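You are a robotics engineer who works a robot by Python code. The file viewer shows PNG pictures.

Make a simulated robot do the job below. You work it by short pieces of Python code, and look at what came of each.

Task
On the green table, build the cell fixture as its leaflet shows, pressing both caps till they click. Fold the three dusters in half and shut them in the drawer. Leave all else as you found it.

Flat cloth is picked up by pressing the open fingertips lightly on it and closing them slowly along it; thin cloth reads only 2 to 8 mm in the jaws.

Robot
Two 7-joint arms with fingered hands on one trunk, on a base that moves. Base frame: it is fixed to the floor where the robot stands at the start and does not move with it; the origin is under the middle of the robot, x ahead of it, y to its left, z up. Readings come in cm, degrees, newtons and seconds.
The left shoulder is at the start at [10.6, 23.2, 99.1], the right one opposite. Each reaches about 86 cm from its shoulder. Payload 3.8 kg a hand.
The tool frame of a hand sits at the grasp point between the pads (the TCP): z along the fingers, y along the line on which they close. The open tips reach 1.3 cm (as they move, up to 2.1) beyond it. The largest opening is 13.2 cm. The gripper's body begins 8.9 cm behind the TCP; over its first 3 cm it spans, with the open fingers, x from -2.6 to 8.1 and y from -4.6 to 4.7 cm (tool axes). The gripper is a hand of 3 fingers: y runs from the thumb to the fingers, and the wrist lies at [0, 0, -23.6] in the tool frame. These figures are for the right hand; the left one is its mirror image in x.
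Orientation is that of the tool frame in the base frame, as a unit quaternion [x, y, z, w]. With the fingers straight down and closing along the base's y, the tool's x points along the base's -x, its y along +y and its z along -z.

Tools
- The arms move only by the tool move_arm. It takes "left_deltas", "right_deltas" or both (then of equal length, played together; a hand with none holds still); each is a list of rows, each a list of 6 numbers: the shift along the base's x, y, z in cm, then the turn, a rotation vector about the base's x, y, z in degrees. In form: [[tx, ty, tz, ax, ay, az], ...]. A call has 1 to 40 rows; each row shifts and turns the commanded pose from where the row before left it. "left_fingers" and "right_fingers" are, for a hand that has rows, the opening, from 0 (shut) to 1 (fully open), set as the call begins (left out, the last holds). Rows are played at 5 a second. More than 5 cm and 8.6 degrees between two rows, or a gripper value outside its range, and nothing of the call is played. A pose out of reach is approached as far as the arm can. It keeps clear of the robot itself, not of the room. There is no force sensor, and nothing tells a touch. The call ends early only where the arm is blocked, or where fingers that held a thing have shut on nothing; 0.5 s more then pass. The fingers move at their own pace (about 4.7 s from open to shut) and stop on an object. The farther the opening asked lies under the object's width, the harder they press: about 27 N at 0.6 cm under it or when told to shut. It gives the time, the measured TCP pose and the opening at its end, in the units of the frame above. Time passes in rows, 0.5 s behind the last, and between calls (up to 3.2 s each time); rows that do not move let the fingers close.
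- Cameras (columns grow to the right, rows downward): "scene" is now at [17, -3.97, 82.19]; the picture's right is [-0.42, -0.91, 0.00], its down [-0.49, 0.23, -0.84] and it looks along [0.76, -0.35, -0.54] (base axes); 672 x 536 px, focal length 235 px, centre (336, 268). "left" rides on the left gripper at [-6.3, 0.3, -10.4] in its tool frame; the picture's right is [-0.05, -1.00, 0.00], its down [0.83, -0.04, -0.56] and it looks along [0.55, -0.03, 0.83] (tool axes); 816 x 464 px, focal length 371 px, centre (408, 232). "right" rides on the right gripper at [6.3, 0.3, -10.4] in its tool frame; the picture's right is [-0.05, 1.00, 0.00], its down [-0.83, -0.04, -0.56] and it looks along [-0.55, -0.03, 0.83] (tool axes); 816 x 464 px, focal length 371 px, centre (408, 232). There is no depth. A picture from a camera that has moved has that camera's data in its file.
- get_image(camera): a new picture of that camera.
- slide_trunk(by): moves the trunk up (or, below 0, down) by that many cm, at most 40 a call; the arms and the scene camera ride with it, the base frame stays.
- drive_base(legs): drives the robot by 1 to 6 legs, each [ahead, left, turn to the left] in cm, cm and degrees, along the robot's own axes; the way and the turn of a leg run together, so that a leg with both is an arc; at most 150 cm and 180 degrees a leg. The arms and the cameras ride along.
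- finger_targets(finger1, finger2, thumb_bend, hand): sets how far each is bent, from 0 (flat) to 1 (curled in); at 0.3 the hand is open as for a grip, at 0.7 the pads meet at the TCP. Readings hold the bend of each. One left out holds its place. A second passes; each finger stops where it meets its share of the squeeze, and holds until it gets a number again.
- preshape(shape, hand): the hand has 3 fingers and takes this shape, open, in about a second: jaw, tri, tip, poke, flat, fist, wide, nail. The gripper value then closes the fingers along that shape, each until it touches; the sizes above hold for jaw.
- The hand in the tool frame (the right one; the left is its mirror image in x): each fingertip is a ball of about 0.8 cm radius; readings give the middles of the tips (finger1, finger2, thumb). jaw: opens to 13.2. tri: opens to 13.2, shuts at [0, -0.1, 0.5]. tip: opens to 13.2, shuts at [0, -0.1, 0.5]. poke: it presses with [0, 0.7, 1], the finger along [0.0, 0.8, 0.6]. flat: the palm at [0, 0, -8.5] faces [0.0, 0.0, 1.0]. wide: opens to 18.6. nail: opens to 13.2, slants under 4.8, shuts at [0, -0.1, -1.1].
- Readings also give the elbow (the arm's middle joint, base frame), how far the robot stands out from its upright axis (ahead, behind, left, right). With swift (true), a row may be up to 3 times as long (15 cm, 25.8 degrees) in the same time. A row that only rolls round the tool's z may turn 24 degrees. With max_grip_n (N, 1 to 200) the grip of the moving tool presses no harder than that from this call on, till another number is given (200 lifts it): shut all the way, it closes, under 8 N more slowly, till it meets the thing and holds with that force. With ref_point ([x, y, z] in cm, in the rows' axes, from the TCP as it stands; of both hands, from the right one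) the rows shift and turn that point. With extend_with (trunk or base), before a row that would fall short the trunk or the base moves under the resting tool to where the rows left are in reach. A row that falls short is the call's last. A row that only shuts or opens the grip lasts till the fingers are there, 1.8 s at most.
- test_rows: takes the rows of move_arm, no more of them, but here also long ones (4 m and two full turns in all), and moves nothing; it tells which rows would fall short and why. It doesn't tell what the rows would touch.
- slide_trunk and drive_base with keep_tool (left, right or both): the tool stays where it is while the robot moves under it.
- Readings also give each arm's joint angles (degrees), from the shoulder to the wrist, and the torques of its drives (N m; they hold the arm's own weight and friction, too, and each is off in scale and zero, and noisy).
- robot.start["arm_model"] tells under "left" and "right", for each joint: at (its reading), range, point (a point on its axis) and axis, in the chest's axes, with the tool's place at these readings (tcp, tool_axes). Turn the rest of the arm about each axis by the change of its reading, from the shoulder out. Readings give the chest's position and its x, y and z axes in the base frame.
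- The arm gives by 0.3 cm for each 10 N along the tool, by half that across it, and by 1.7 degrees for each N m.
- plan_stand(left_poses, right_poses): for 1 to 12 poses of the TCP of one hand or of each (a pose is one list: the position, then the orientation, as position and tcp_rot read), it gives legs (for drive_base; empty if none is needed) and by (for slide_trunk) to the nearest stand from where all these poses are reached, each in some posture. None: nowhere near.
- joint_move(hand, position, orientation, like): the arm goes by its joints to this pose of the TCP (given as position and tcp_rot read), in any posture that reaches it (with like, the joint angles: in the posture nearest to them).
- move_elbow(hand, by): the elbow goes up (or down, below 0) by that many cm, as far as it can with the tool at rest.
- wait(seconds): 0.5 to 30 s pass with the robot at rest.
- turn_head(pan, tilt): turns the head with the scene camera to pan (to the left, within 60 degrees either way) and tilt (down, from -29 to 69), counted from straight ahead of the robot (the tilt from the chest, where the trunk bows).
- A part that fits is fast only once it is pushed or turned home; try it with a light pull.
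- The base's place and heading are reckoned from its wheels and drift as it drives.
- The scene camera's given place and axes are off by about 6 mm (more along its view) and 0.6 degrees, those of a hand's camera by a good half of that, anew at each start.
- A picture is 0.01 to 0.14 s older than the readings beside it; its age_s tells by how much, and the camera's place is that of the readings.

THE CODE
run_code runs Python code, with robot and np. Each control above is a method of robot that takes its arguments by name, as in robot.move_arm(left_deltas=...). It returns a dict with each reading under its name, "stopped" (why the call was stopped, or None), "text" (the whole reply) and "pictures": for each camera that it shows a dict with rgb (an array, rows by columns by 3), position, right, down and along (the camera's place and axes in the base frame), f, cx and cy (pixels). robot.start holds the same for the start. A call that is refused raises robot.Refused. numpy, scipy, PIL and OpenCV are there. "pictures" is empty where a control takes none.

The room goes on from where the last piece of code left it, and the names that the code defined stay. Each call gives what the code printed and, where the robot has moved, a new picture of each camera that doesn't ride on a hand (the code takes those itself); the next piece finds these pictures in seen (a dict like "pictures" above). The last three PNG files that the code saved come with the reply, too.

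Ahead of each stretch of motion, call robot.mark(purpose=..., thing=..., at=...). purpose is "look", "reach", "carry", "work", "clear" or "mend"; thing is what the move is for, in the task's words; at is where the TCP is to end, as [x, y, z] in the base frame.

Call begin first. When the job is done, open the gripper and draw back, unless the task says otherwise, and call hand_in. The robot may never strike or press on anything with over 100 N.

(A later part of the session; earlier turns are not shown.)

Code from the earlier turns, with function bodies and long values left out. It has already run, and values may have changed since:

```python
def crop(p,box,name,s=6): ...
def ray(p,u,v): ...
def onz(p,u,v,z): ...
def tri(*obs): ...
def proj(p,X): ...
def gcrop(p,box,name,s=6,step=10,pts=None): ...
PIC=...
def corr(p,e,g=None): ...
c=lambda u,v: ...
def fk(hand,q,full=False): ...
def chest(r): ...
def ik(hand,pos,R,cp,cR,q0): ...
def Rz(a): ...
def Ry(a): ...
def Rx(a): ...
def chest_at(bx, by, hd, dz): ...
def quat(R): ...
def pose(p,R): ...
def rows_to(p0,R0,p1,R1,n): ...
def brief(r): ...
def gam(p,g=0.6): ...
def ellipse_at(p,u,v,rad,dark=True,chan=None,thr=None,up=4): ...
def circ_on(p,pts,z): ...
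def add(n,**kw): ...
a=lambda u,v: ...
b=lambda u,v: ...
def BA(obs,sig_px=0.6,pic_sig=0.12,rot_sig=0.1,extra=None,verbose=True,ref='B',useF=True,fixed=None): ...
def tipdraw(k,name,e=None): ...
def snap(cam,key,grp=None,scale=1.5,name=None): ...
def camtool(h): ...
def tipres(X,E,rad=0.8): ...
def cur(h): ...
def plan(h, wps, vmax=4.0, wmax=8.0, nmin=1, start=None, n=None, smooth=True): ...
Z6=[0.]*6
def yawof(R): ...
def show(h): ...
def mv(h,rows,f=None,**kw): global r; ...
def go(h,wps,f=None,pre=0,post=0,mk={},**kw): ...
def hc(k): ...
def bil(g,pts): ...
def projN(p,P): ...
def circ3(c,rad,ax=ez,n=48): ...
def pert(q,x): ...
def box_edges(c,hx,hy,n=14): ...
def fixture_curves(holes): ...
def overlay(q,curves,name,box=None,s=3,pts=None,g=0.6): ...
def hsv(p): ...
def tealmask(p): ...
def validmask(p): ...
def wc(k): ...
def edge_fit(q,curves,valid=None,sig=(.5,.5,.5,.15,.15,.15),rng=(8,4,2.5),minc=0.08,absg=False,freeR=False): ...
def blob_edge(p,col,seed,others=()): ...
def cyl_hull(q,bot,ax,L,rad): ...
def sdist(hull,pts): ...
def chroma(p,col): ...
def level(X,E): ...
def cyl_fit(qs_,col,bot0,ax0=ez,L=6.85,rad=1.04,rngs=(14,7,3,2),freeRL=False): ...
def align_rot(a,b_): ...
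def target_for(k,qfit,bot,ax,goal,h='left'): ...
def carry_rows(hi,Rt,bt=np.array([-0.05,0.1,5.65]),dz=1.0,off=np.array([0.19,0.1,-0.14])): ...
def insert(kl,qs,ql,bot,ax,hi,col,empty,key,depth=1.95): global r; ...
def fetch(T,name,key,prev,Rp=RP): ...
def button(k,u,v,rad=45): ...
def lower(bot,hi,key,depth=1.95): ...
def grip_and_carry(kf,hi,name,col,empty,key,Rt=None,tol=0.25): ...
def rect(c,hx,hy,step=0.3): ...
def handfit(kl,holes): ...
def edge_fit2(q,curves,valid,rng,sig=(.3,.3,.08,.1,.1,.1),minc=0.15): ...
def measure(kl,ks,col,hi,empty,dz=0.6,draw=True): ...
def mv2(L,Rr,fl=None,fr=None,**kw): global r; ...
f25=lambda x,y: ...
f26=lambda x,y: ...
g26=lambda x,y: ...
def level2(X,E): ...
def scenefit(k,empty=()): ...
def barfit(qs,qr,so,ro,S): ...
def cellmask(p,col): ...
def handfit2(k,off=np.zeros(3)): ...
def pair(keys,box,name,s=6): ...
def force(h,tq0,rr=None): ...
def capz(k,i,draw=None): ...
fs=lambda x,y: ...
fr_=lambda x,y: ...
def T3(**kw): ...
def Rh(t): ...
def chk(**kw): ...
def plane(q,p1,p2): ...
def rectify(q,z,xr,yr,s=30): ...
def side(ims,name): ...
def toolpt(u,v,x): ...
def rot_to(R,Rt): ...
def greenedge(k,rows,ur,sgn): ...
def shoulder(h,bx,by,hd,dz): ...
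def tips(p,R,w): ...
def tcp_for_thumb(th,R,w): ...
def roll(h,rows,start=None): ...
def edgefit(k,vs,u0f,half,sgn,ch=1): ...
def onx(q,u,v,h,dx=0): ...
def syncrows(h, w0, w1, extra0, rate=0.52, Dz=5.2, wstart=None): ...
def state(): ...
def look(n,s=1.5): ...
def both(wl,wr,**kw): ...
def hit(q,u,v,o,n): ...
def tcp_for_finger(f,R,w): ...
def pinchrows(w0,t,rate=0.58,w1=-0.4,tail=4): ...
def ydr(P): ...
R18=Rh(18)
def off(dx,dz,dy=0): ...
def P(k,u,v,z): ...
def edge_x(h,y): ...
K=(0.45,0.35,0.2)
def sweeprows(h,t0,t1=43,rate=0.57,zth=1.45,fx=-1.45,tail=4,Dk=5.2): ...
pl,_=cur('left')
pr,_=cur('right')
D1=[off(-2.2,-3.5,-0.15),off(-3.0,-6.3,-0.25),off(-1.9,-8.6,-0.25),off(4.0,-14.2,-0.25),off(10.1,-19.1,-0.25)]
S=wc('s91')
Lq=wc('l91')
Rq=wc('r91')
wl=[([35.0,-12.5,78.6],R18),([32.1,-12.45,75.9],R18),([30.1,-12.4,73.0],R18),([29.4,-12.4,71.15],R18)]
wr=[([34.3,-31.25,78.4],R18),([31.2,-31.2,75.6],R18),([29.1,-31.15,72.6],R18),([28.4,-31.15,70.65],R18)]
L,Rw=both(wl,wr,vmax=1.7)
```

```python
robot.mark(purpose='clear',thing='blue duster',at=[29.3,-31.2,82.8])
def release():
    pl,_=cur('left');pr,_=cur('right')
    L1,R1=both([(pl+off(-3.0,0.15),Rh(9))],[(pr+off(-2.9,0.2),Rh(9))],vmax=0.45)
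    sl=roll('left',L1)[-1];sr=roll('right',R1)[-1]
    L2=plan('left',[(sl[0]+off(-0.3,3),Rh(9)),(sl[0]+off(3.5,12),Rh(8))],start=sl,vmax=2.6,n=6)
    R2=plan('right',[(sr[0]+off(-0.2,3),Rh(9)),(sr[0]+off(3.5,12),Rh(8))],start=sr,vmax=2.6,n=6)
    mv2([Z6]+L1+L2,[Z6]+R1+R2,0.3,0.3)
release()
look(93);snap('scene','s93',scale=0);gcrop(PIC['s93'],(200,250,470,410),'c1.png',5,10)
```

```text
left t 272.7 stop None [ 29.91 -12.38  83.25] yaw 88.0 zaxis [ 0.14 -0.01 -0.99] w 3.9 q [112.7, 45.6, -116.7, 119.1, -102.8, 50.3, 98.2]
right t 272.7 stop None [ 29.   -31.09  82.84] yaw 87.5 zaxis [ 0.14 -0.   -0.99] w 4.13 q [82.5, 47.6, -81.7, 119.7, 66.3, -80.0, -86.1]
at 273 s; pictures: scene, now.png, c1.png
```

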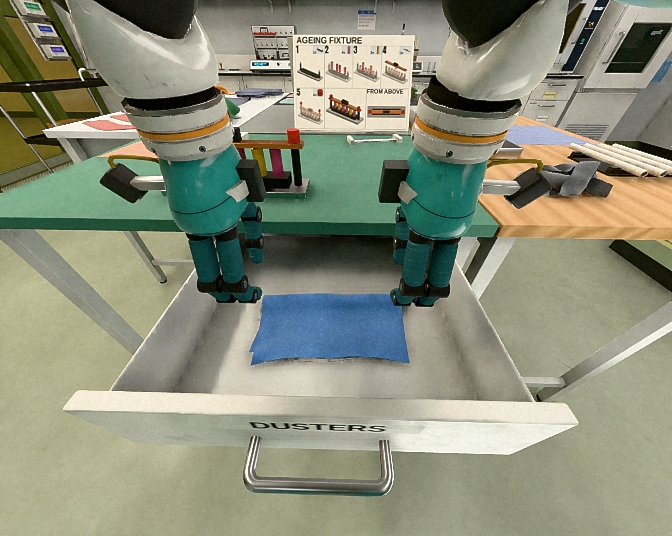

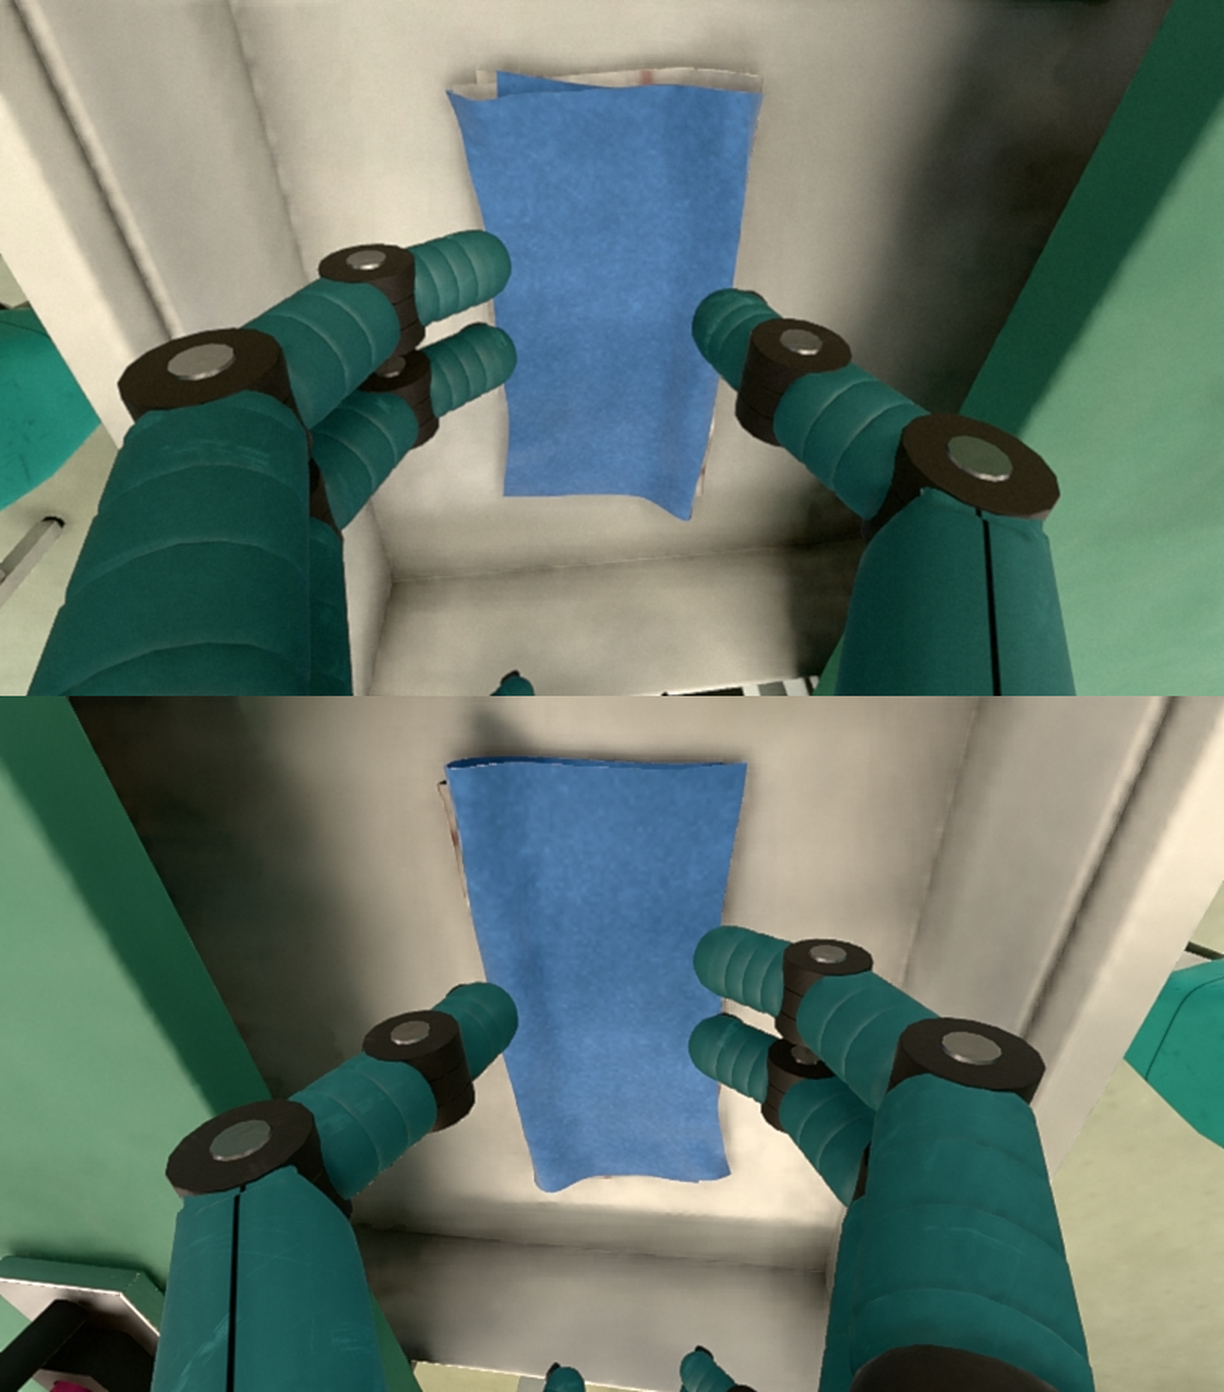

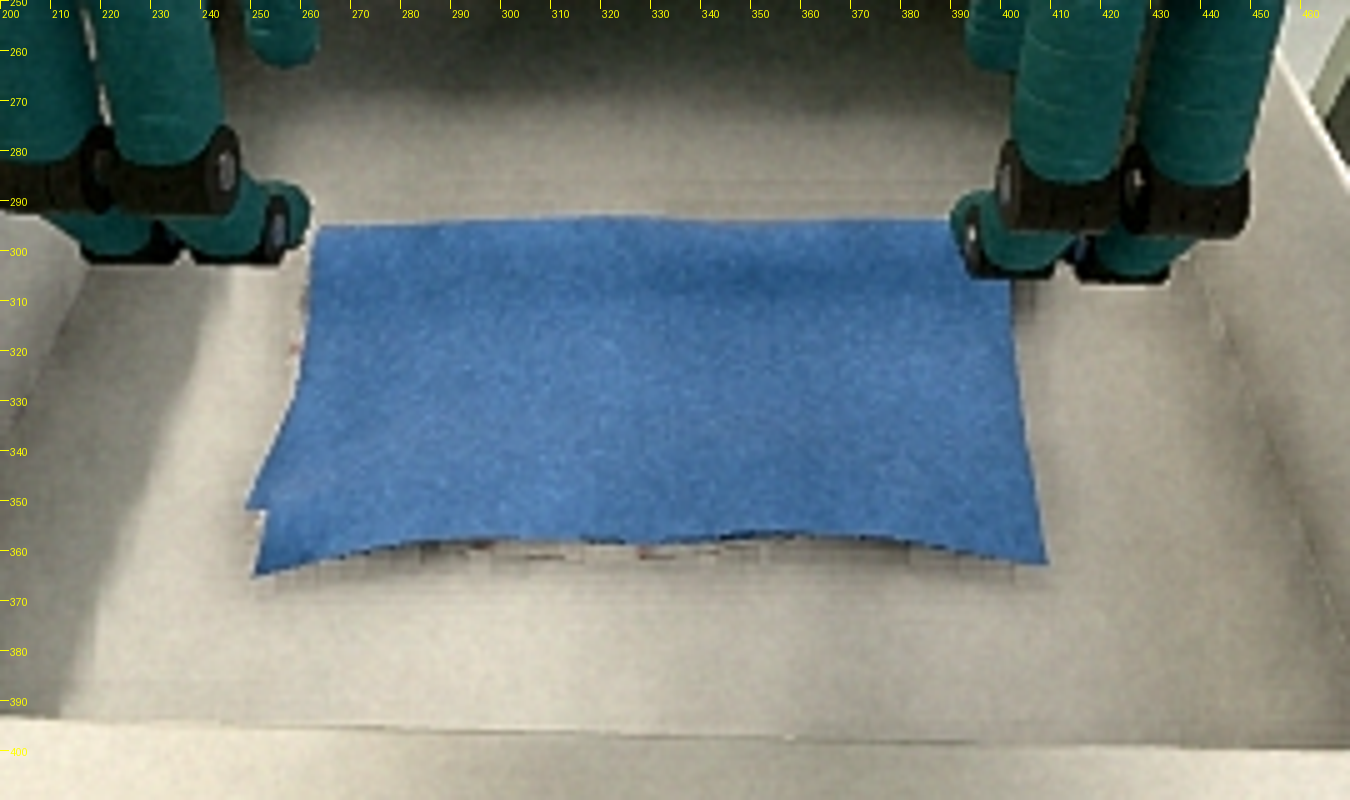

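```python
robot.mark(purpose='reach',thing='orange duster',at=[72.8,20.4,84.5])
pl,_=cur('left');pr,_=cur('right');RV=Rh(-3)
L,Rw=both([(pl+off(1.5,6.7),RV)],[(pr+off(1.5,6.7),RV)],vmax=2.2)
mv2(L,Rw,0.85,0.85)
r=robot.drive_base(legs=[[11.8,48.75,0],[12.5,2.95,0]]);show('left');show('right');print(r['robot x, y, heading'],r['stopped'])
look(94);snap('scene','s94',scale=2)
```

```text
left t 274.1 stop None [ 31.4  -12.54  89.95] yaw 87.9 zaxis [-0.05 -0.   -1.  ] w 11.19 q [116.1, 49.4, -109.6, 109.9, -74.9, 59.2, 73.3]
right t 274.1 stop None [ 30.44 -31.22  89.53] yaw 88.2 zaxis [-0.05  0.   -1.  ] w 11.19 q [89.2, 49.0, -75.7, 110.3, 88.8, -84.7, -99.1]
left t 280.2 stop None [56.2  38.59 90.  ] yaw 87.8 zaxis [-0.05 -0.   -1.  ] w 11.19 q [116.1, 49.5, -109.7, 109.9, -75.0, 59.2, 73.4]
right t 280.2 stop None [55.23 19.89 89.57] yaw 88.1 zaxis [-0.05  0.   -1.  ] w 11.19 q [89.2, 49.0, -75.7, 110.2, 88.7, -84.7, -99.1]
[15.21, 29.25, -0.7] None
at 280 s; pictures: scene, now.png, scene.png
```

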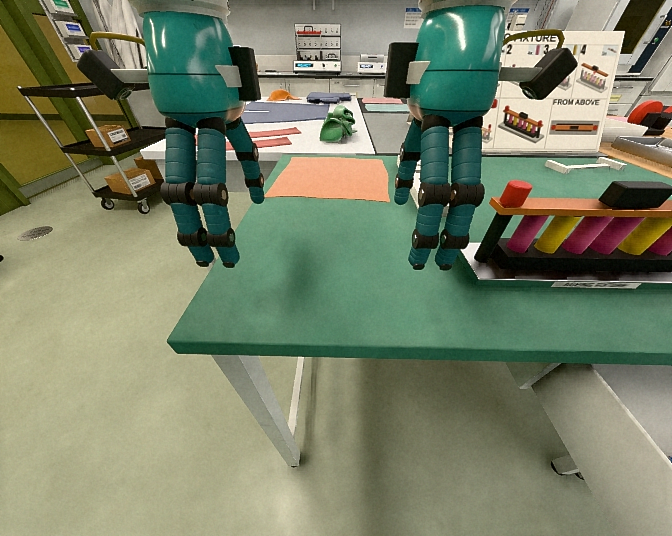

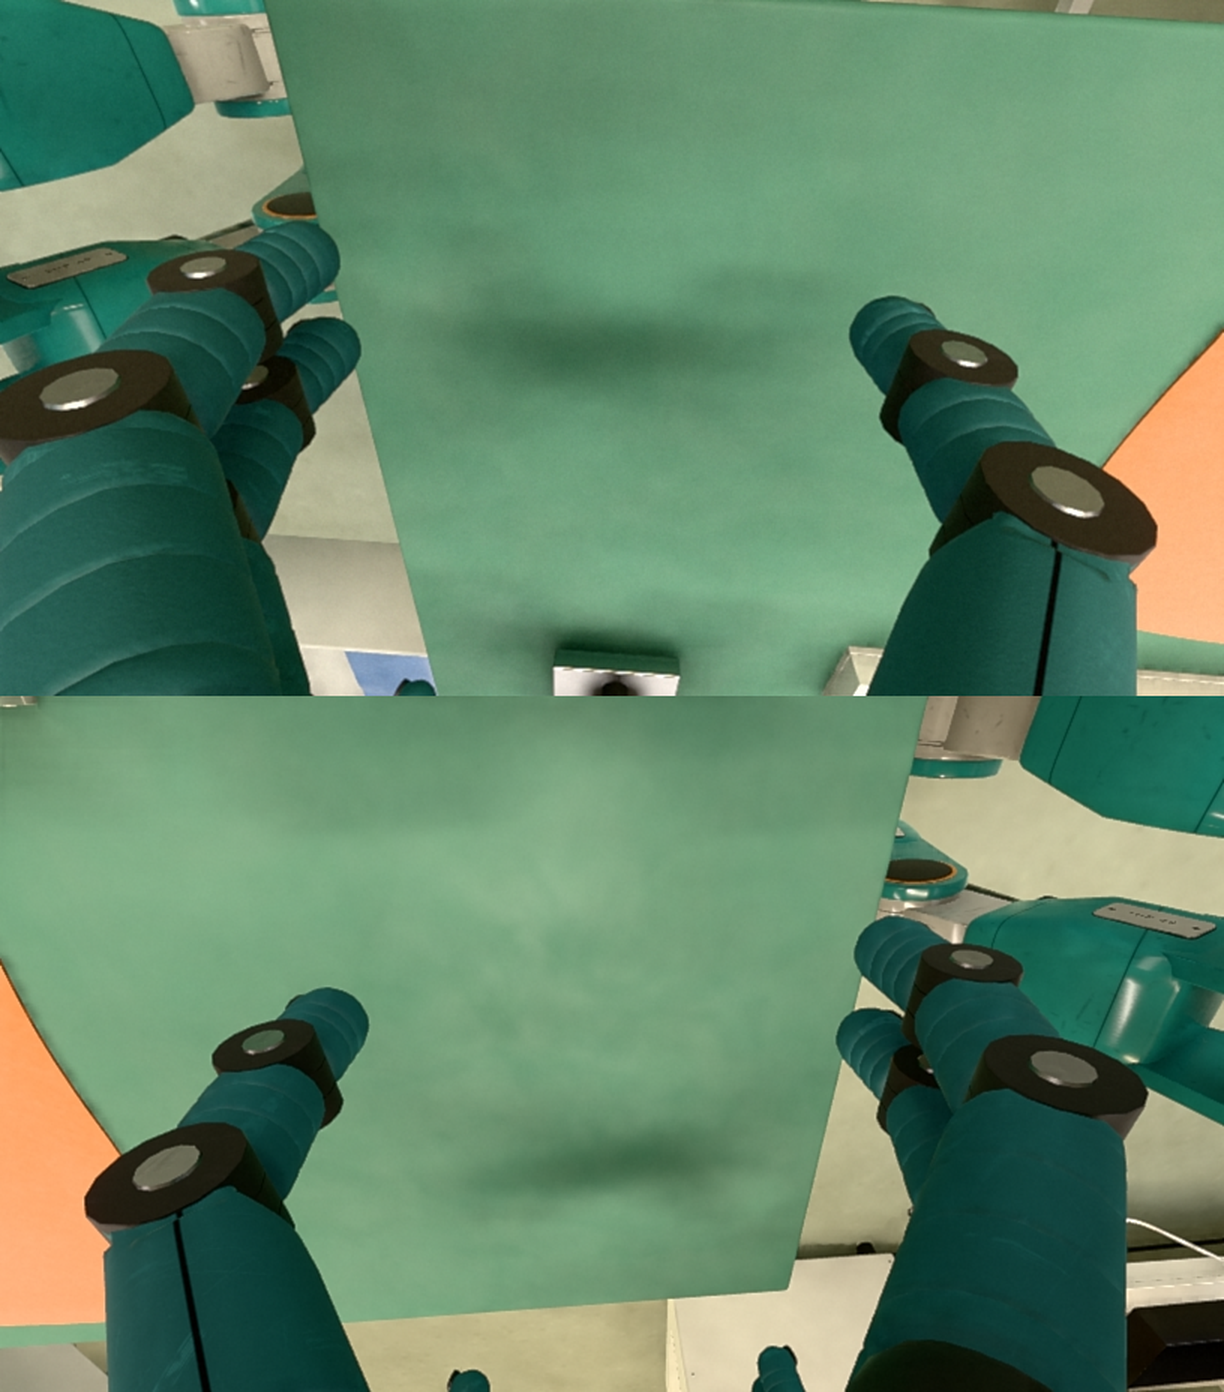

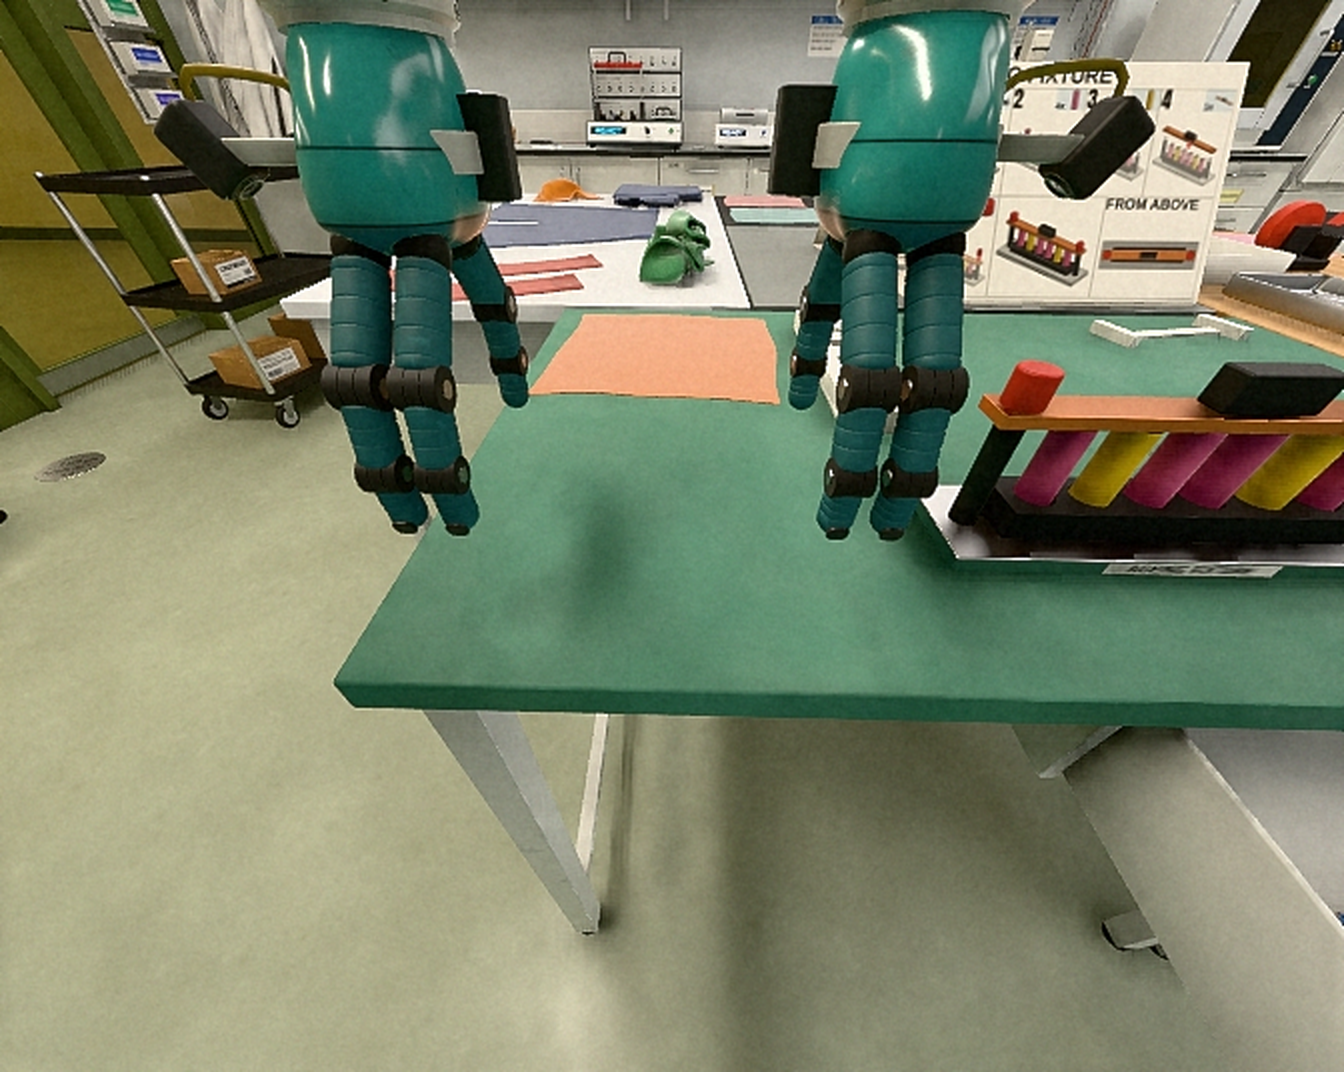

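```python
S=wc('s94')
print([onz(S,*b(u,v),81.9).round(2) for u,v in [(530,394),(570,392),(650,396),(745,401),(780,403),(588,314),(765,320)]])
print('L hem',[P('l94',u,v,82.2) for u,v in [(1223,328),(1160,400),(1105,466)]],'R hem',[P('r94',u,v,81.45) for u,v in [(1,955),(60,1065),(118,1150)]],'R side',P('r94',50,1325,81.45))
print('edge L',[P('l94',u,v,82.1) for u,v in [(270,10),(308,180),(395,500)]],'R',[P('r94',u,v,81.3) for u,v in [(922,710),(880,890),(820,1160),(789,1288)]])
print('table left edge',[P('l94',u,v,82.1) for u,v in [(900,4),(1200,24)]],[P('r94',u,v,81.3) for u,v in [(700,1296),(400,1315)]])
print('fixture',onz(S,*b(979,397),91).round(1),onz(S,*b(1020,366),93.1).round(1),onz(S,*b(952,560),83).round(1))
```

```text
[array([77.89, 41.95, 81.9 ]), array([78.3 , 38.06, 81.9 ]), array([77.33, 30.06, 81.9 ]), array([76.14, 20.81, 81.9 ]), array([75.68, 17.48, 81.9 ]), array([102.85,  38.99,  81.9 ]), array([100.2 ,  14.79,  81.9 ])]
L hem [array([77.39, 34.96, 82.2 ]), array([76.98, 31.7 , 82.2 ]), array([76.63, 28.15, 82.2 ])] R hem [array([75.79, 19.75, 81.45]), array([76.69, 24.35, 81.45]), array([77.06, 28.92, 81.45])] R side [87.78 40.92 81.45]
edge L [array([46.08, 44.23, 82.1 ]), array([45.74, 39.41, 82.1 ]), array([45.41, 23.91, 82.1 ])] R [array([44.83, 15.11, 81.3 ]), array([45.06, 20.66, 81.3 ]), array([45.46, 34.29, 81.3 ]), array([45.94, 45.17, 81.3 ])]
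table left edge [array([63.52, 44.53, 82.1 ]), array([71.48, 44.15, 82.1 ])] [array([51.37, 45.02, 81.3 ]), array([69.14, 43.72, 81.3 ])]
fixture [57.8 11.2 91. ] [57.  10.5 93.1] [53.  11.8 83. ]
at 280 s; pictures: none, as the robot has not moved
```

```python
robot.mark(purpose='reach',thing='orange duster',at=[73.4,20.3,84.2])
WO=11.2
tl=tcp_for_thumb([81.8,38.7,82.05+0.95+1.2],RV,WO);tr=tcp_for_thumb([79.9,20.0,81.35+0.95+1.2],RV,WO)
print(tl,tr)
L,Rw=both([(tl+[-8,0,4],RV),(tl,RV)],[(tr+[-8,0,4.2],RV),(tr,RV)],vmax=2.8)
print(len(L));mv2(L,Rw)
tqL=np.array(r['left_joint torques']);tqR=np.array(r['right_joint torques'])
print(r['chest position'])
look(95)
```

```text
[75.38 38.94 84.97] [73.48 20.24 84.27]
9
left t 282.5 stop None [75.39 38.97 84.94] yaw 87.8 zaxis [-0.06  0.   -1.  ] w 11.19 q [100.9, 27.2, -102.7, 45.9, -65.6, 73.0, 33.2]
right t 282.5 stop None [73.55 20.22 84.27] yaw 88.2 zaxis [-0.05 -0.   -1.  ] w 11.19 q [90.1, 26.8, -75.4, 51.4, 87.5, -83.5, -136.5]
[15.09, 29.36, 116.83]
at 283 s; pictures: scene, now.png
```

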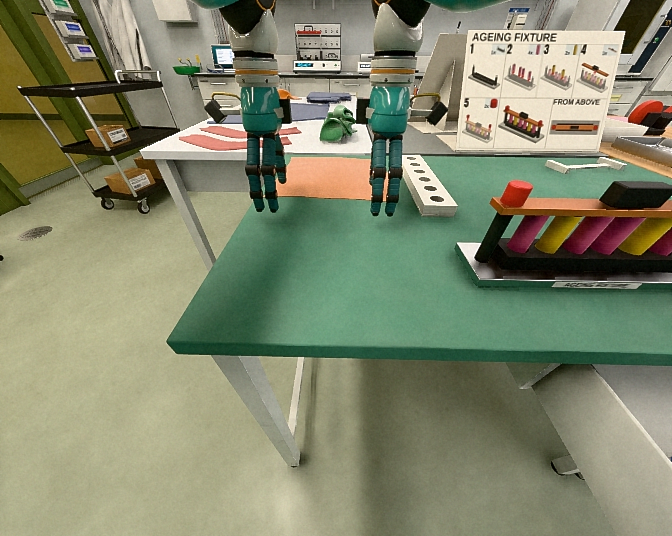

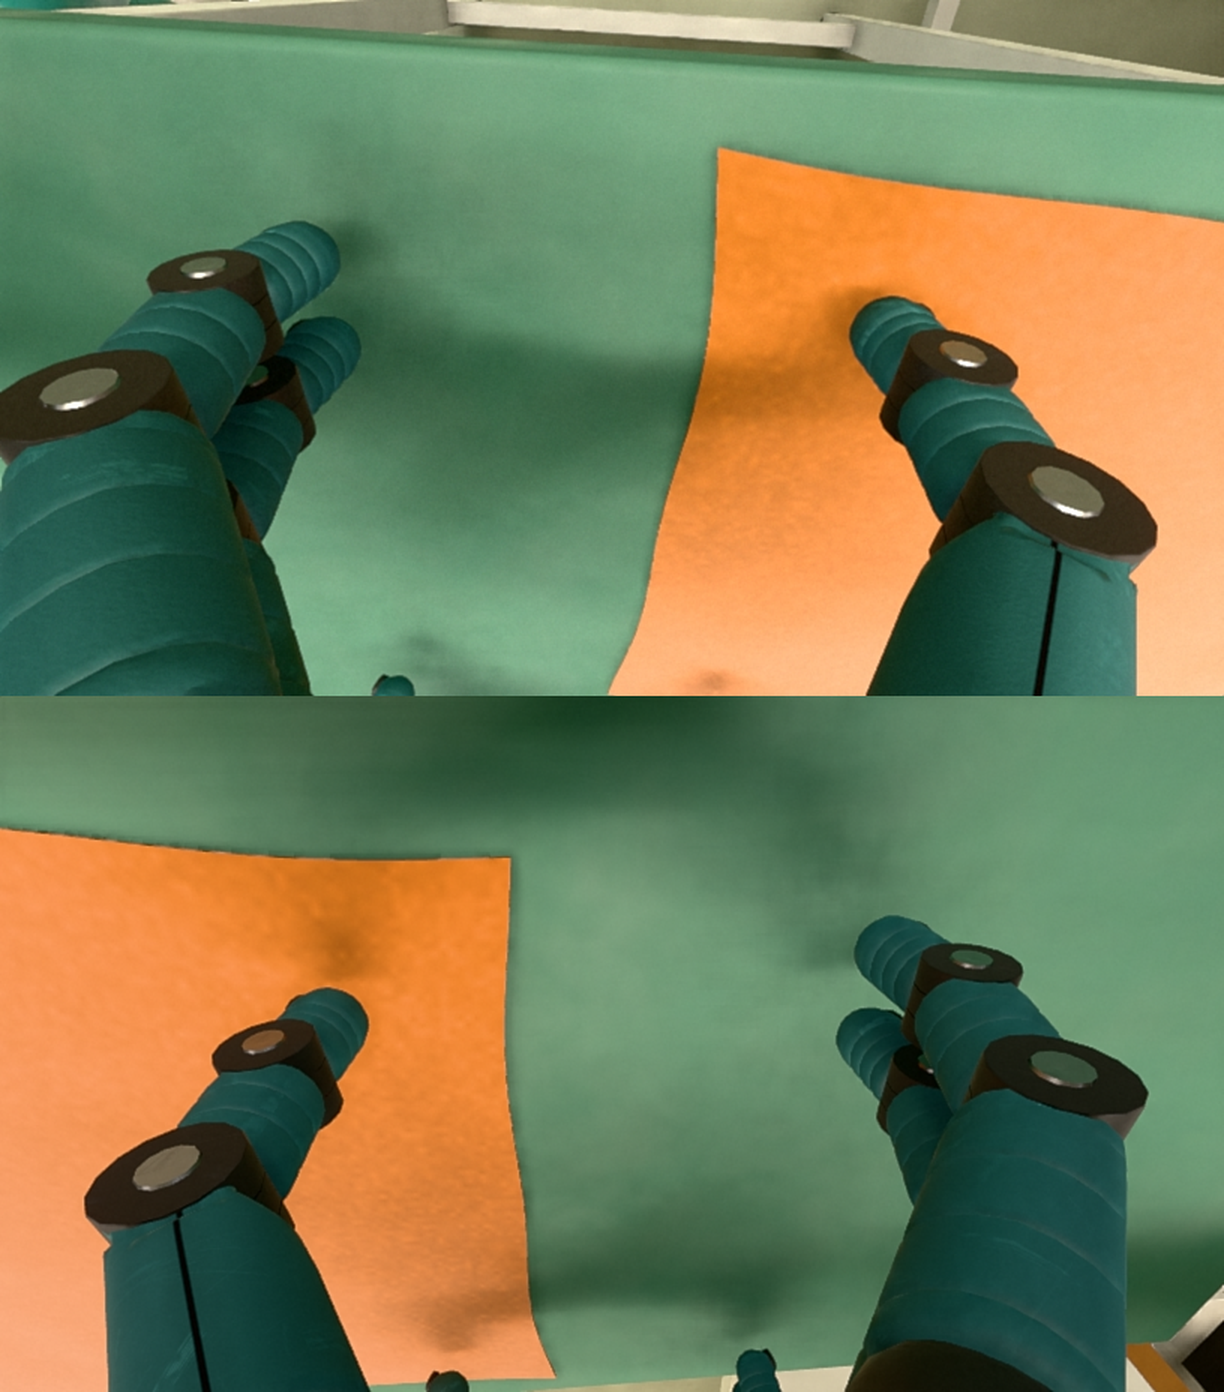

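```python
print('L hem',[P('l95',u,v,82.2) for u,v in [(719,148),(714,290),(697,400),(665,500)]],'side',P('l95',880,180,82.2))
print('R hem',[P('r95',u,v,81.5) for u,v in [(511,857),(505,1000),(511,1120),(526,1220)]],'side',P('r95',330,858,81.5))
for h in ['left','right']:
    p,R=cur(h);print(h,[(p+R@np.array(t)).round(2) for t in r[h+'_fingertips']])
EDGE={'left':lambda y:45.74+(y-39.4)*0.0366,'right':lambda y:45.06+(y-20.66)*0.0366}
TOP45={'left':82.05,'right':81.35}
mv2([[0,0,-1.5*k,0,0,0] for k in K],[[0,0,-1.55*k,0,0,0] for k in K])
state();look(96)
```

```text
L hem [array([77.61, 42.29, 82.2 ]), array([77.87, 38.8 , 82.2 ]), array([77.77, 35.23, 82.2 ]), array([77.09, 30.96, 82.2 ])] side [81.24 41.68 82.2 ]
R hem [array([75.46, 17.1 , 81.5 ]), array([76.32, 20.89, 81.5 ]), array([76.93, 25.19, 81.5 ]), array([77.26, 30.01, 81.5 ])] side [79.62 16.72 81.5 ]
left [array([69.04, 40.47, 84.81]), array([68.89, 38.05, 84.67]), array([81.87, 38.72, 84.11])]
right [array([67.08, 19.17, 83.99]), array([67.23, 21.56, 84.02]), array([80.03, 20.04, 83.51])]
left t 283.5 stop None [75.42 38.92 83.72] yaw 87.9 zaxis [-0.04  0.   -1.  ] w 11.19 q [99.5, 26.2, -103.0, 44.8, -66.3, 71.6, 33.1]
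right t 283.5 stop None [73.49 20.3  82.91] yaw 88.2 zaxis [-0.05 -0.   -1.  ] w 11.19 q [89.6, 25.9, -77.6, 49.9, 88.4, -81.2, -137.1]
force L [-0.6 -1.1 -4.1] R [-1.  -0.4 -3. ]
left 11.19 [[-1.26, 6.38, 0.5], [1.17, 6.43, 0.64], [0.0, -6.52, 0.45]] [(23.35, 1.46), (23.21, 1.32), (36.19, 0.93)]
right 11.19 [[1.25, 6.41, 0.62], [-1.14, 6.34, 0.58], [-0.02, -6.51, 0.42]] [(21.98, 1.25), (22.12, 1.27), (34.92, 0.84)]
at 283 s; pictures: scene, now.png
```

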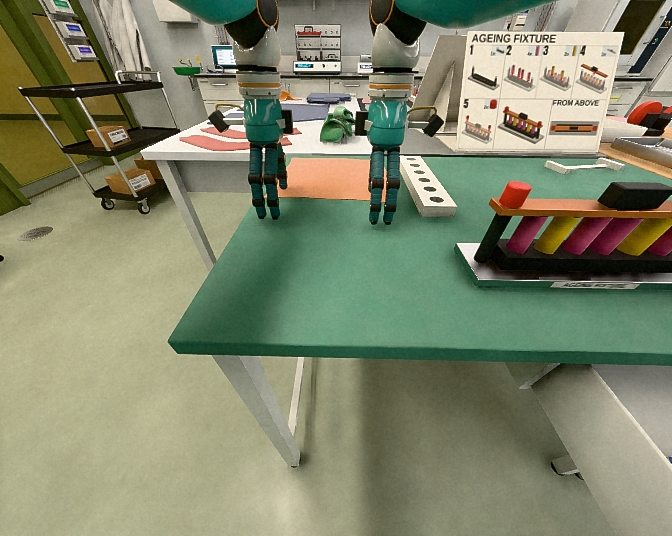

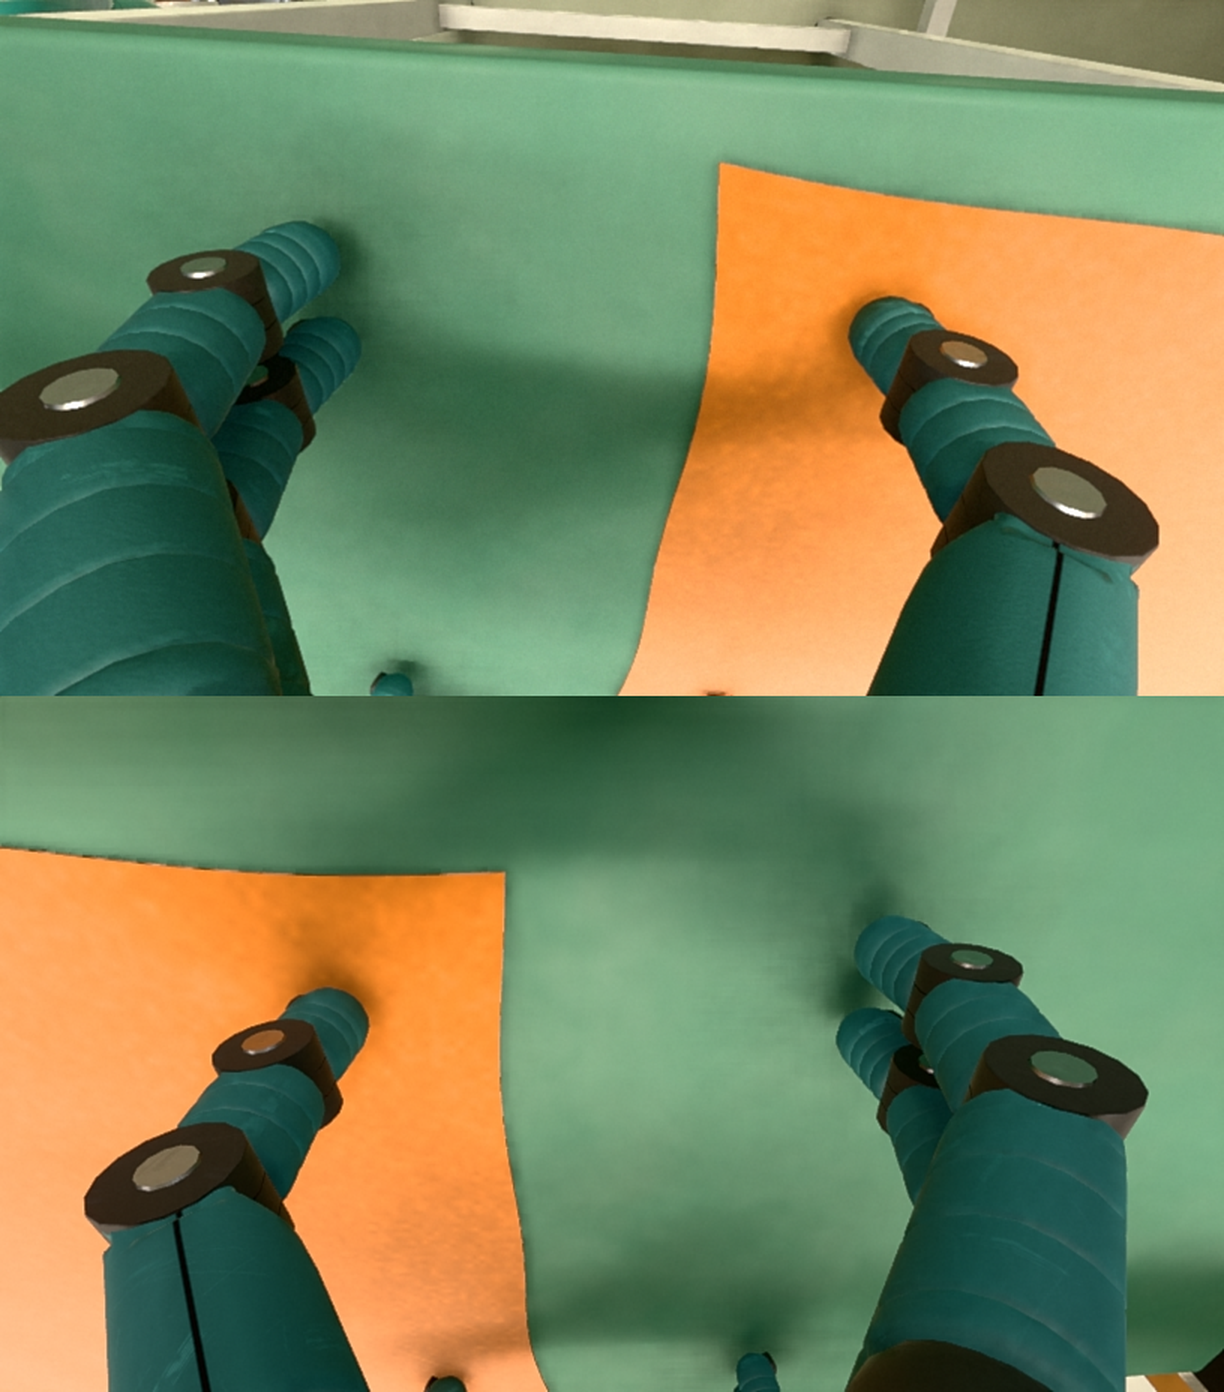

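```python
robot.mark(purpose='carry',thing='orange duster',at=[39.4,21.9,82.8])
w=np.array([.25,.6,1,1,1,1,1,1,1,1,.7,.3]);w/=w.sum()
L=[[float(-17.0*k),float(1.3*k),0,0,0,0] for k in w];Rw=[[float(-16.0*k),float(1.25*k),0,0,0,0] for k in w]
L[0][2]=-0.03;Rw[0][2]=-0.12
mv2(L,Rw)
state();look(97)
```

```text
left t 286.1 stop None [58.73 40.15 83.67] yaw 87.7 zaxis [-0.03  0.   -1.  ] w 11.19 q [109.0, 46.6, -112.7, 103.4, -80.7, 54.4, 70.7]
right t 286.1 stop None [57.93 21.62 82.91] yaw 88.1 zaxis [-0.03  0.   -1.  ] w 11.27 q [84.6, 42.1, -79.3, 100.6, 81.2, -79.9, -102.4]
force L [-8.2 -1.1 -5.3] R [-6.9  0.2 -8.4]
left 11.19 [[-1.26, 6.38, 0.5], [1.17, 6.43, 0.64], [0.0, -6.52, 0.45]] [(6.63, 1.31), (6.48, 1.17), (19.46, 0.98)]
right 11.27 [[1.25, 6.41, 0.62], [-1.14, 6.34, 0.58], [-0.02, -6.51, 0.42]] [(6.37, 1.14), (6.52, 1.18), (19.33, 0.94)]
at 286 s; pictures: scene, now.png
```

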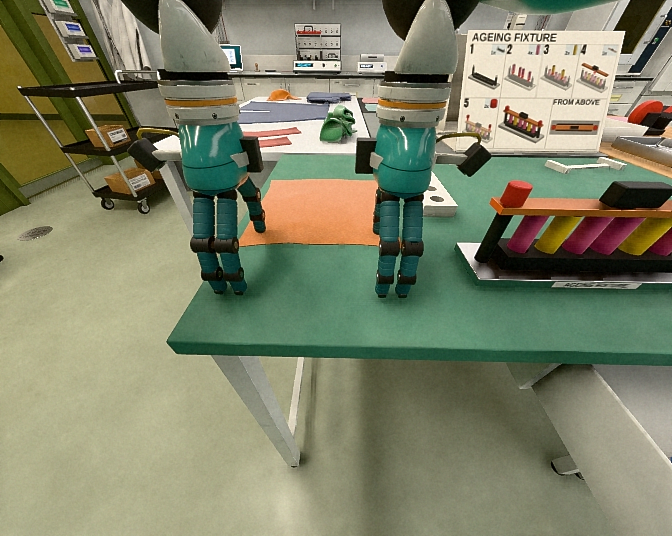

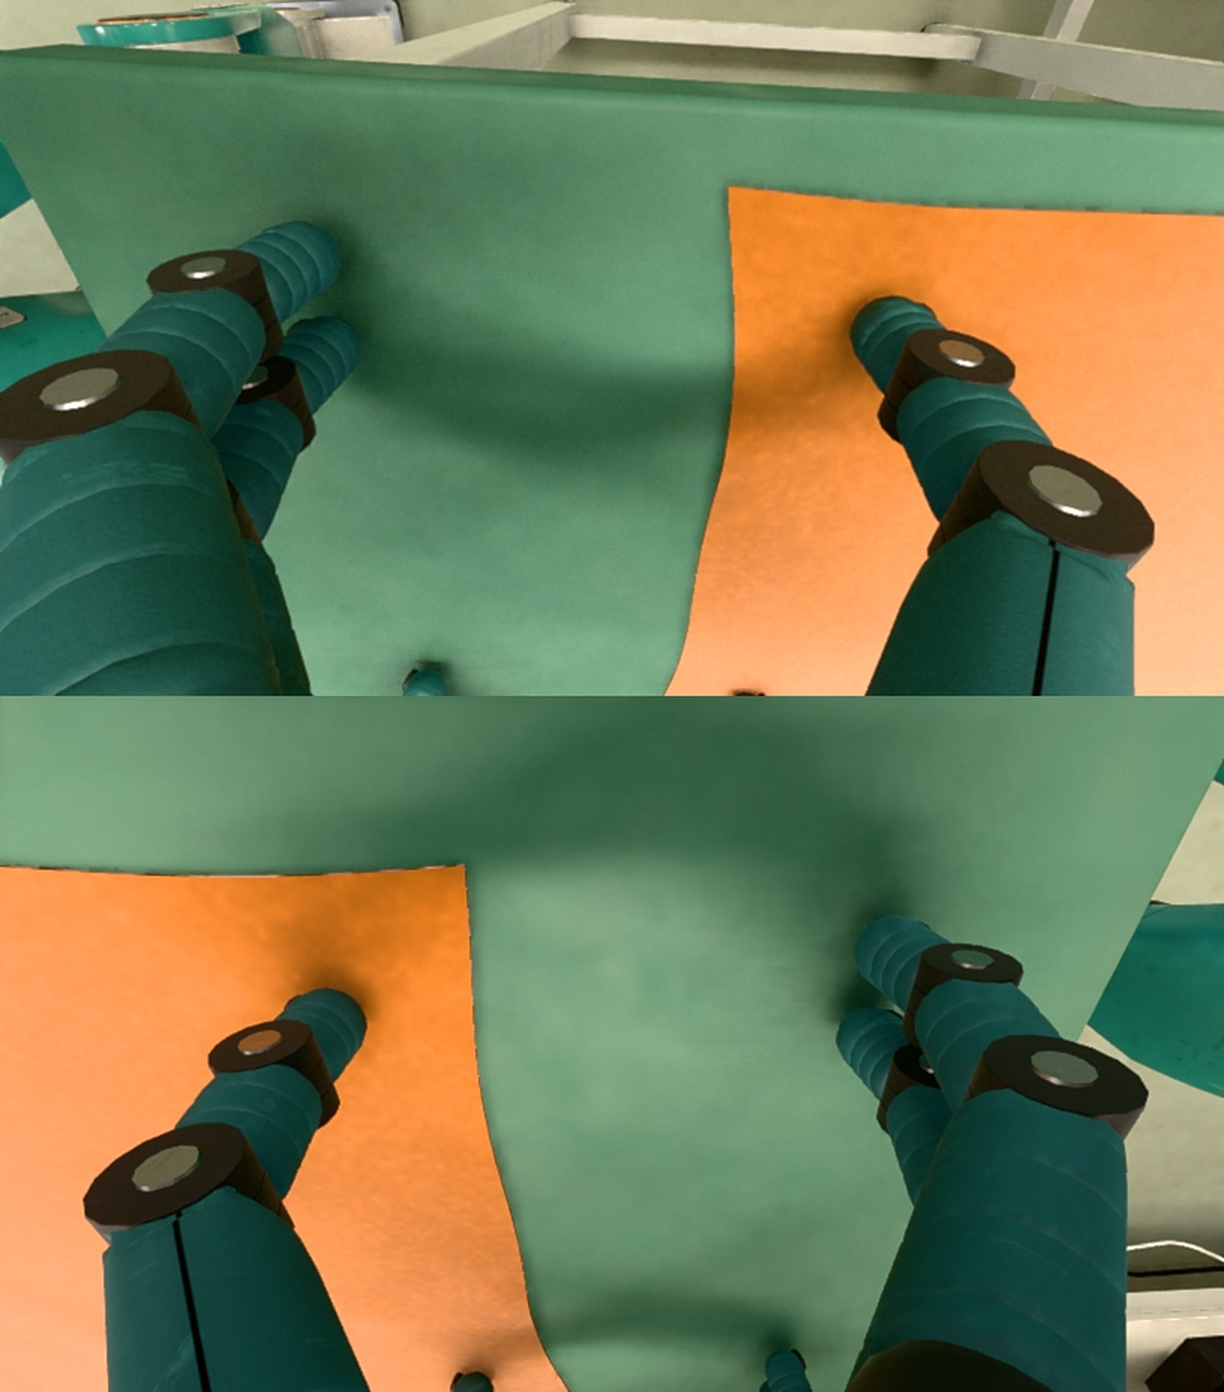

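```python
print('L hem',[P('l97',u,v,82.2) for u,v in [(728,186),(735,320)]],'R hem',[P('r97',u,v,81.5) for u,v in [(464,863),(474,1000)]])
w=np.array([.25,.6,1,1,1,1,1,1,1,1,1,1,.8,.5,.25]);w/=w.sum()
L=[[float(-19.6*k),float(0.3*k),0,0,0,0] for k in w];Rw=[[float(-19.55*k),float(0.3*k),0,0,0,0] for k in w]
print(robot.test_rows(left_deltas=L,right_deltas=Rw)['text'])
print(r['stands out'] if 'stands out' in r else '')
```

```text
L hem [array([61.11, 43.02, 82.2 ]), array([61.66, 39.83, 82.2 ])] R hem [array([60.72, 18.19, 81.5 ]), array([61.24, 21.51, 81.5 ])]
every row is in reach
left fingertips at the last pose, as now bent (base frame): [[32.4, 41.9, 83.2], [32.3, 39.5, 83.1], [45.2, 40.2, 82.7]]
right fingertips at the last pose, as now bent (base frame): [[31.5, 20.9, 82.4], [31.6, 23.3, 82.4], [44.4, 21.6, 81.9]]
[51.0, 28.0, 41.0, 41.0]
at 286 s; pictures: scene
```

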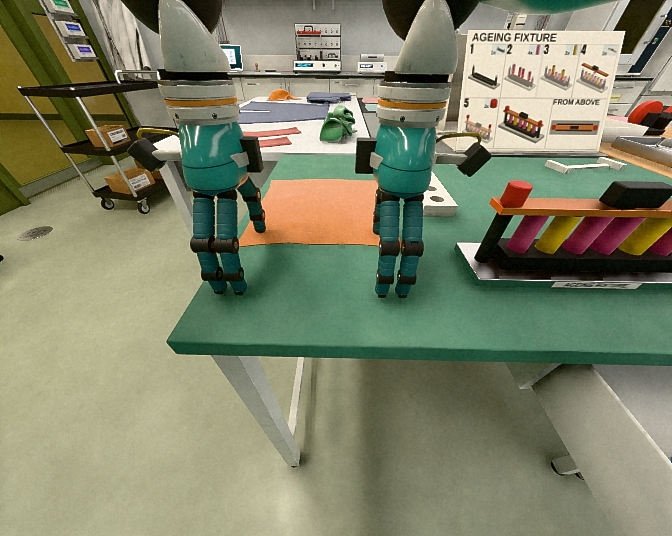

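```python
L=[[float(-19.3*k),float(0.3*k),0,0,0,0] for k in w];Rw=[[float(-19.35*k),float(0.3*k),0,0,0,0] for k in w]
up=[[0,0,0.55,0,0,0],[0.3,0,0.55,0,0,0]]
mv2(L+up,Rw+up)
state();look(98)
```

```text
left t 290.7 stop None [39.3  40.48 84.42] yaw 87.8 zaxis [-0.05  0.01 -1.  ] w 11.12 q [112.8, 46.3, -117.0, 140.9, -105.6, 52.7, 115.6]
right t 290.7 stop None [38.46 21.82 83.68] yaw 88.0 zaxis [-0.05 -0.   -1.  ] w 11.27 q [81.1, 42.2, -83.8, 137.0, 71.8, -84.9, -66.6]
force L [-9.7 -2.3 -5.6] R [-7.3  3.2 -8.7]
left 11.12 [[-1.26, 6.38, 0.5], [1.17, 6.43, 0.64], [0.0, -6.52, 0.45]] [(-12.82, 2.22), (-12.97, 2.07), (0.0, 1.57)]
right 11.27 [[1.25, 6.41, 0.62], [-1.14, 6.34, 0.58], [-0.02, -6.51, 0.42]] [(-13.12, 2.06), (-12.96, 2.09), (-0.17, 1.56)]
at 291 s; pictures: scene, now.png
```

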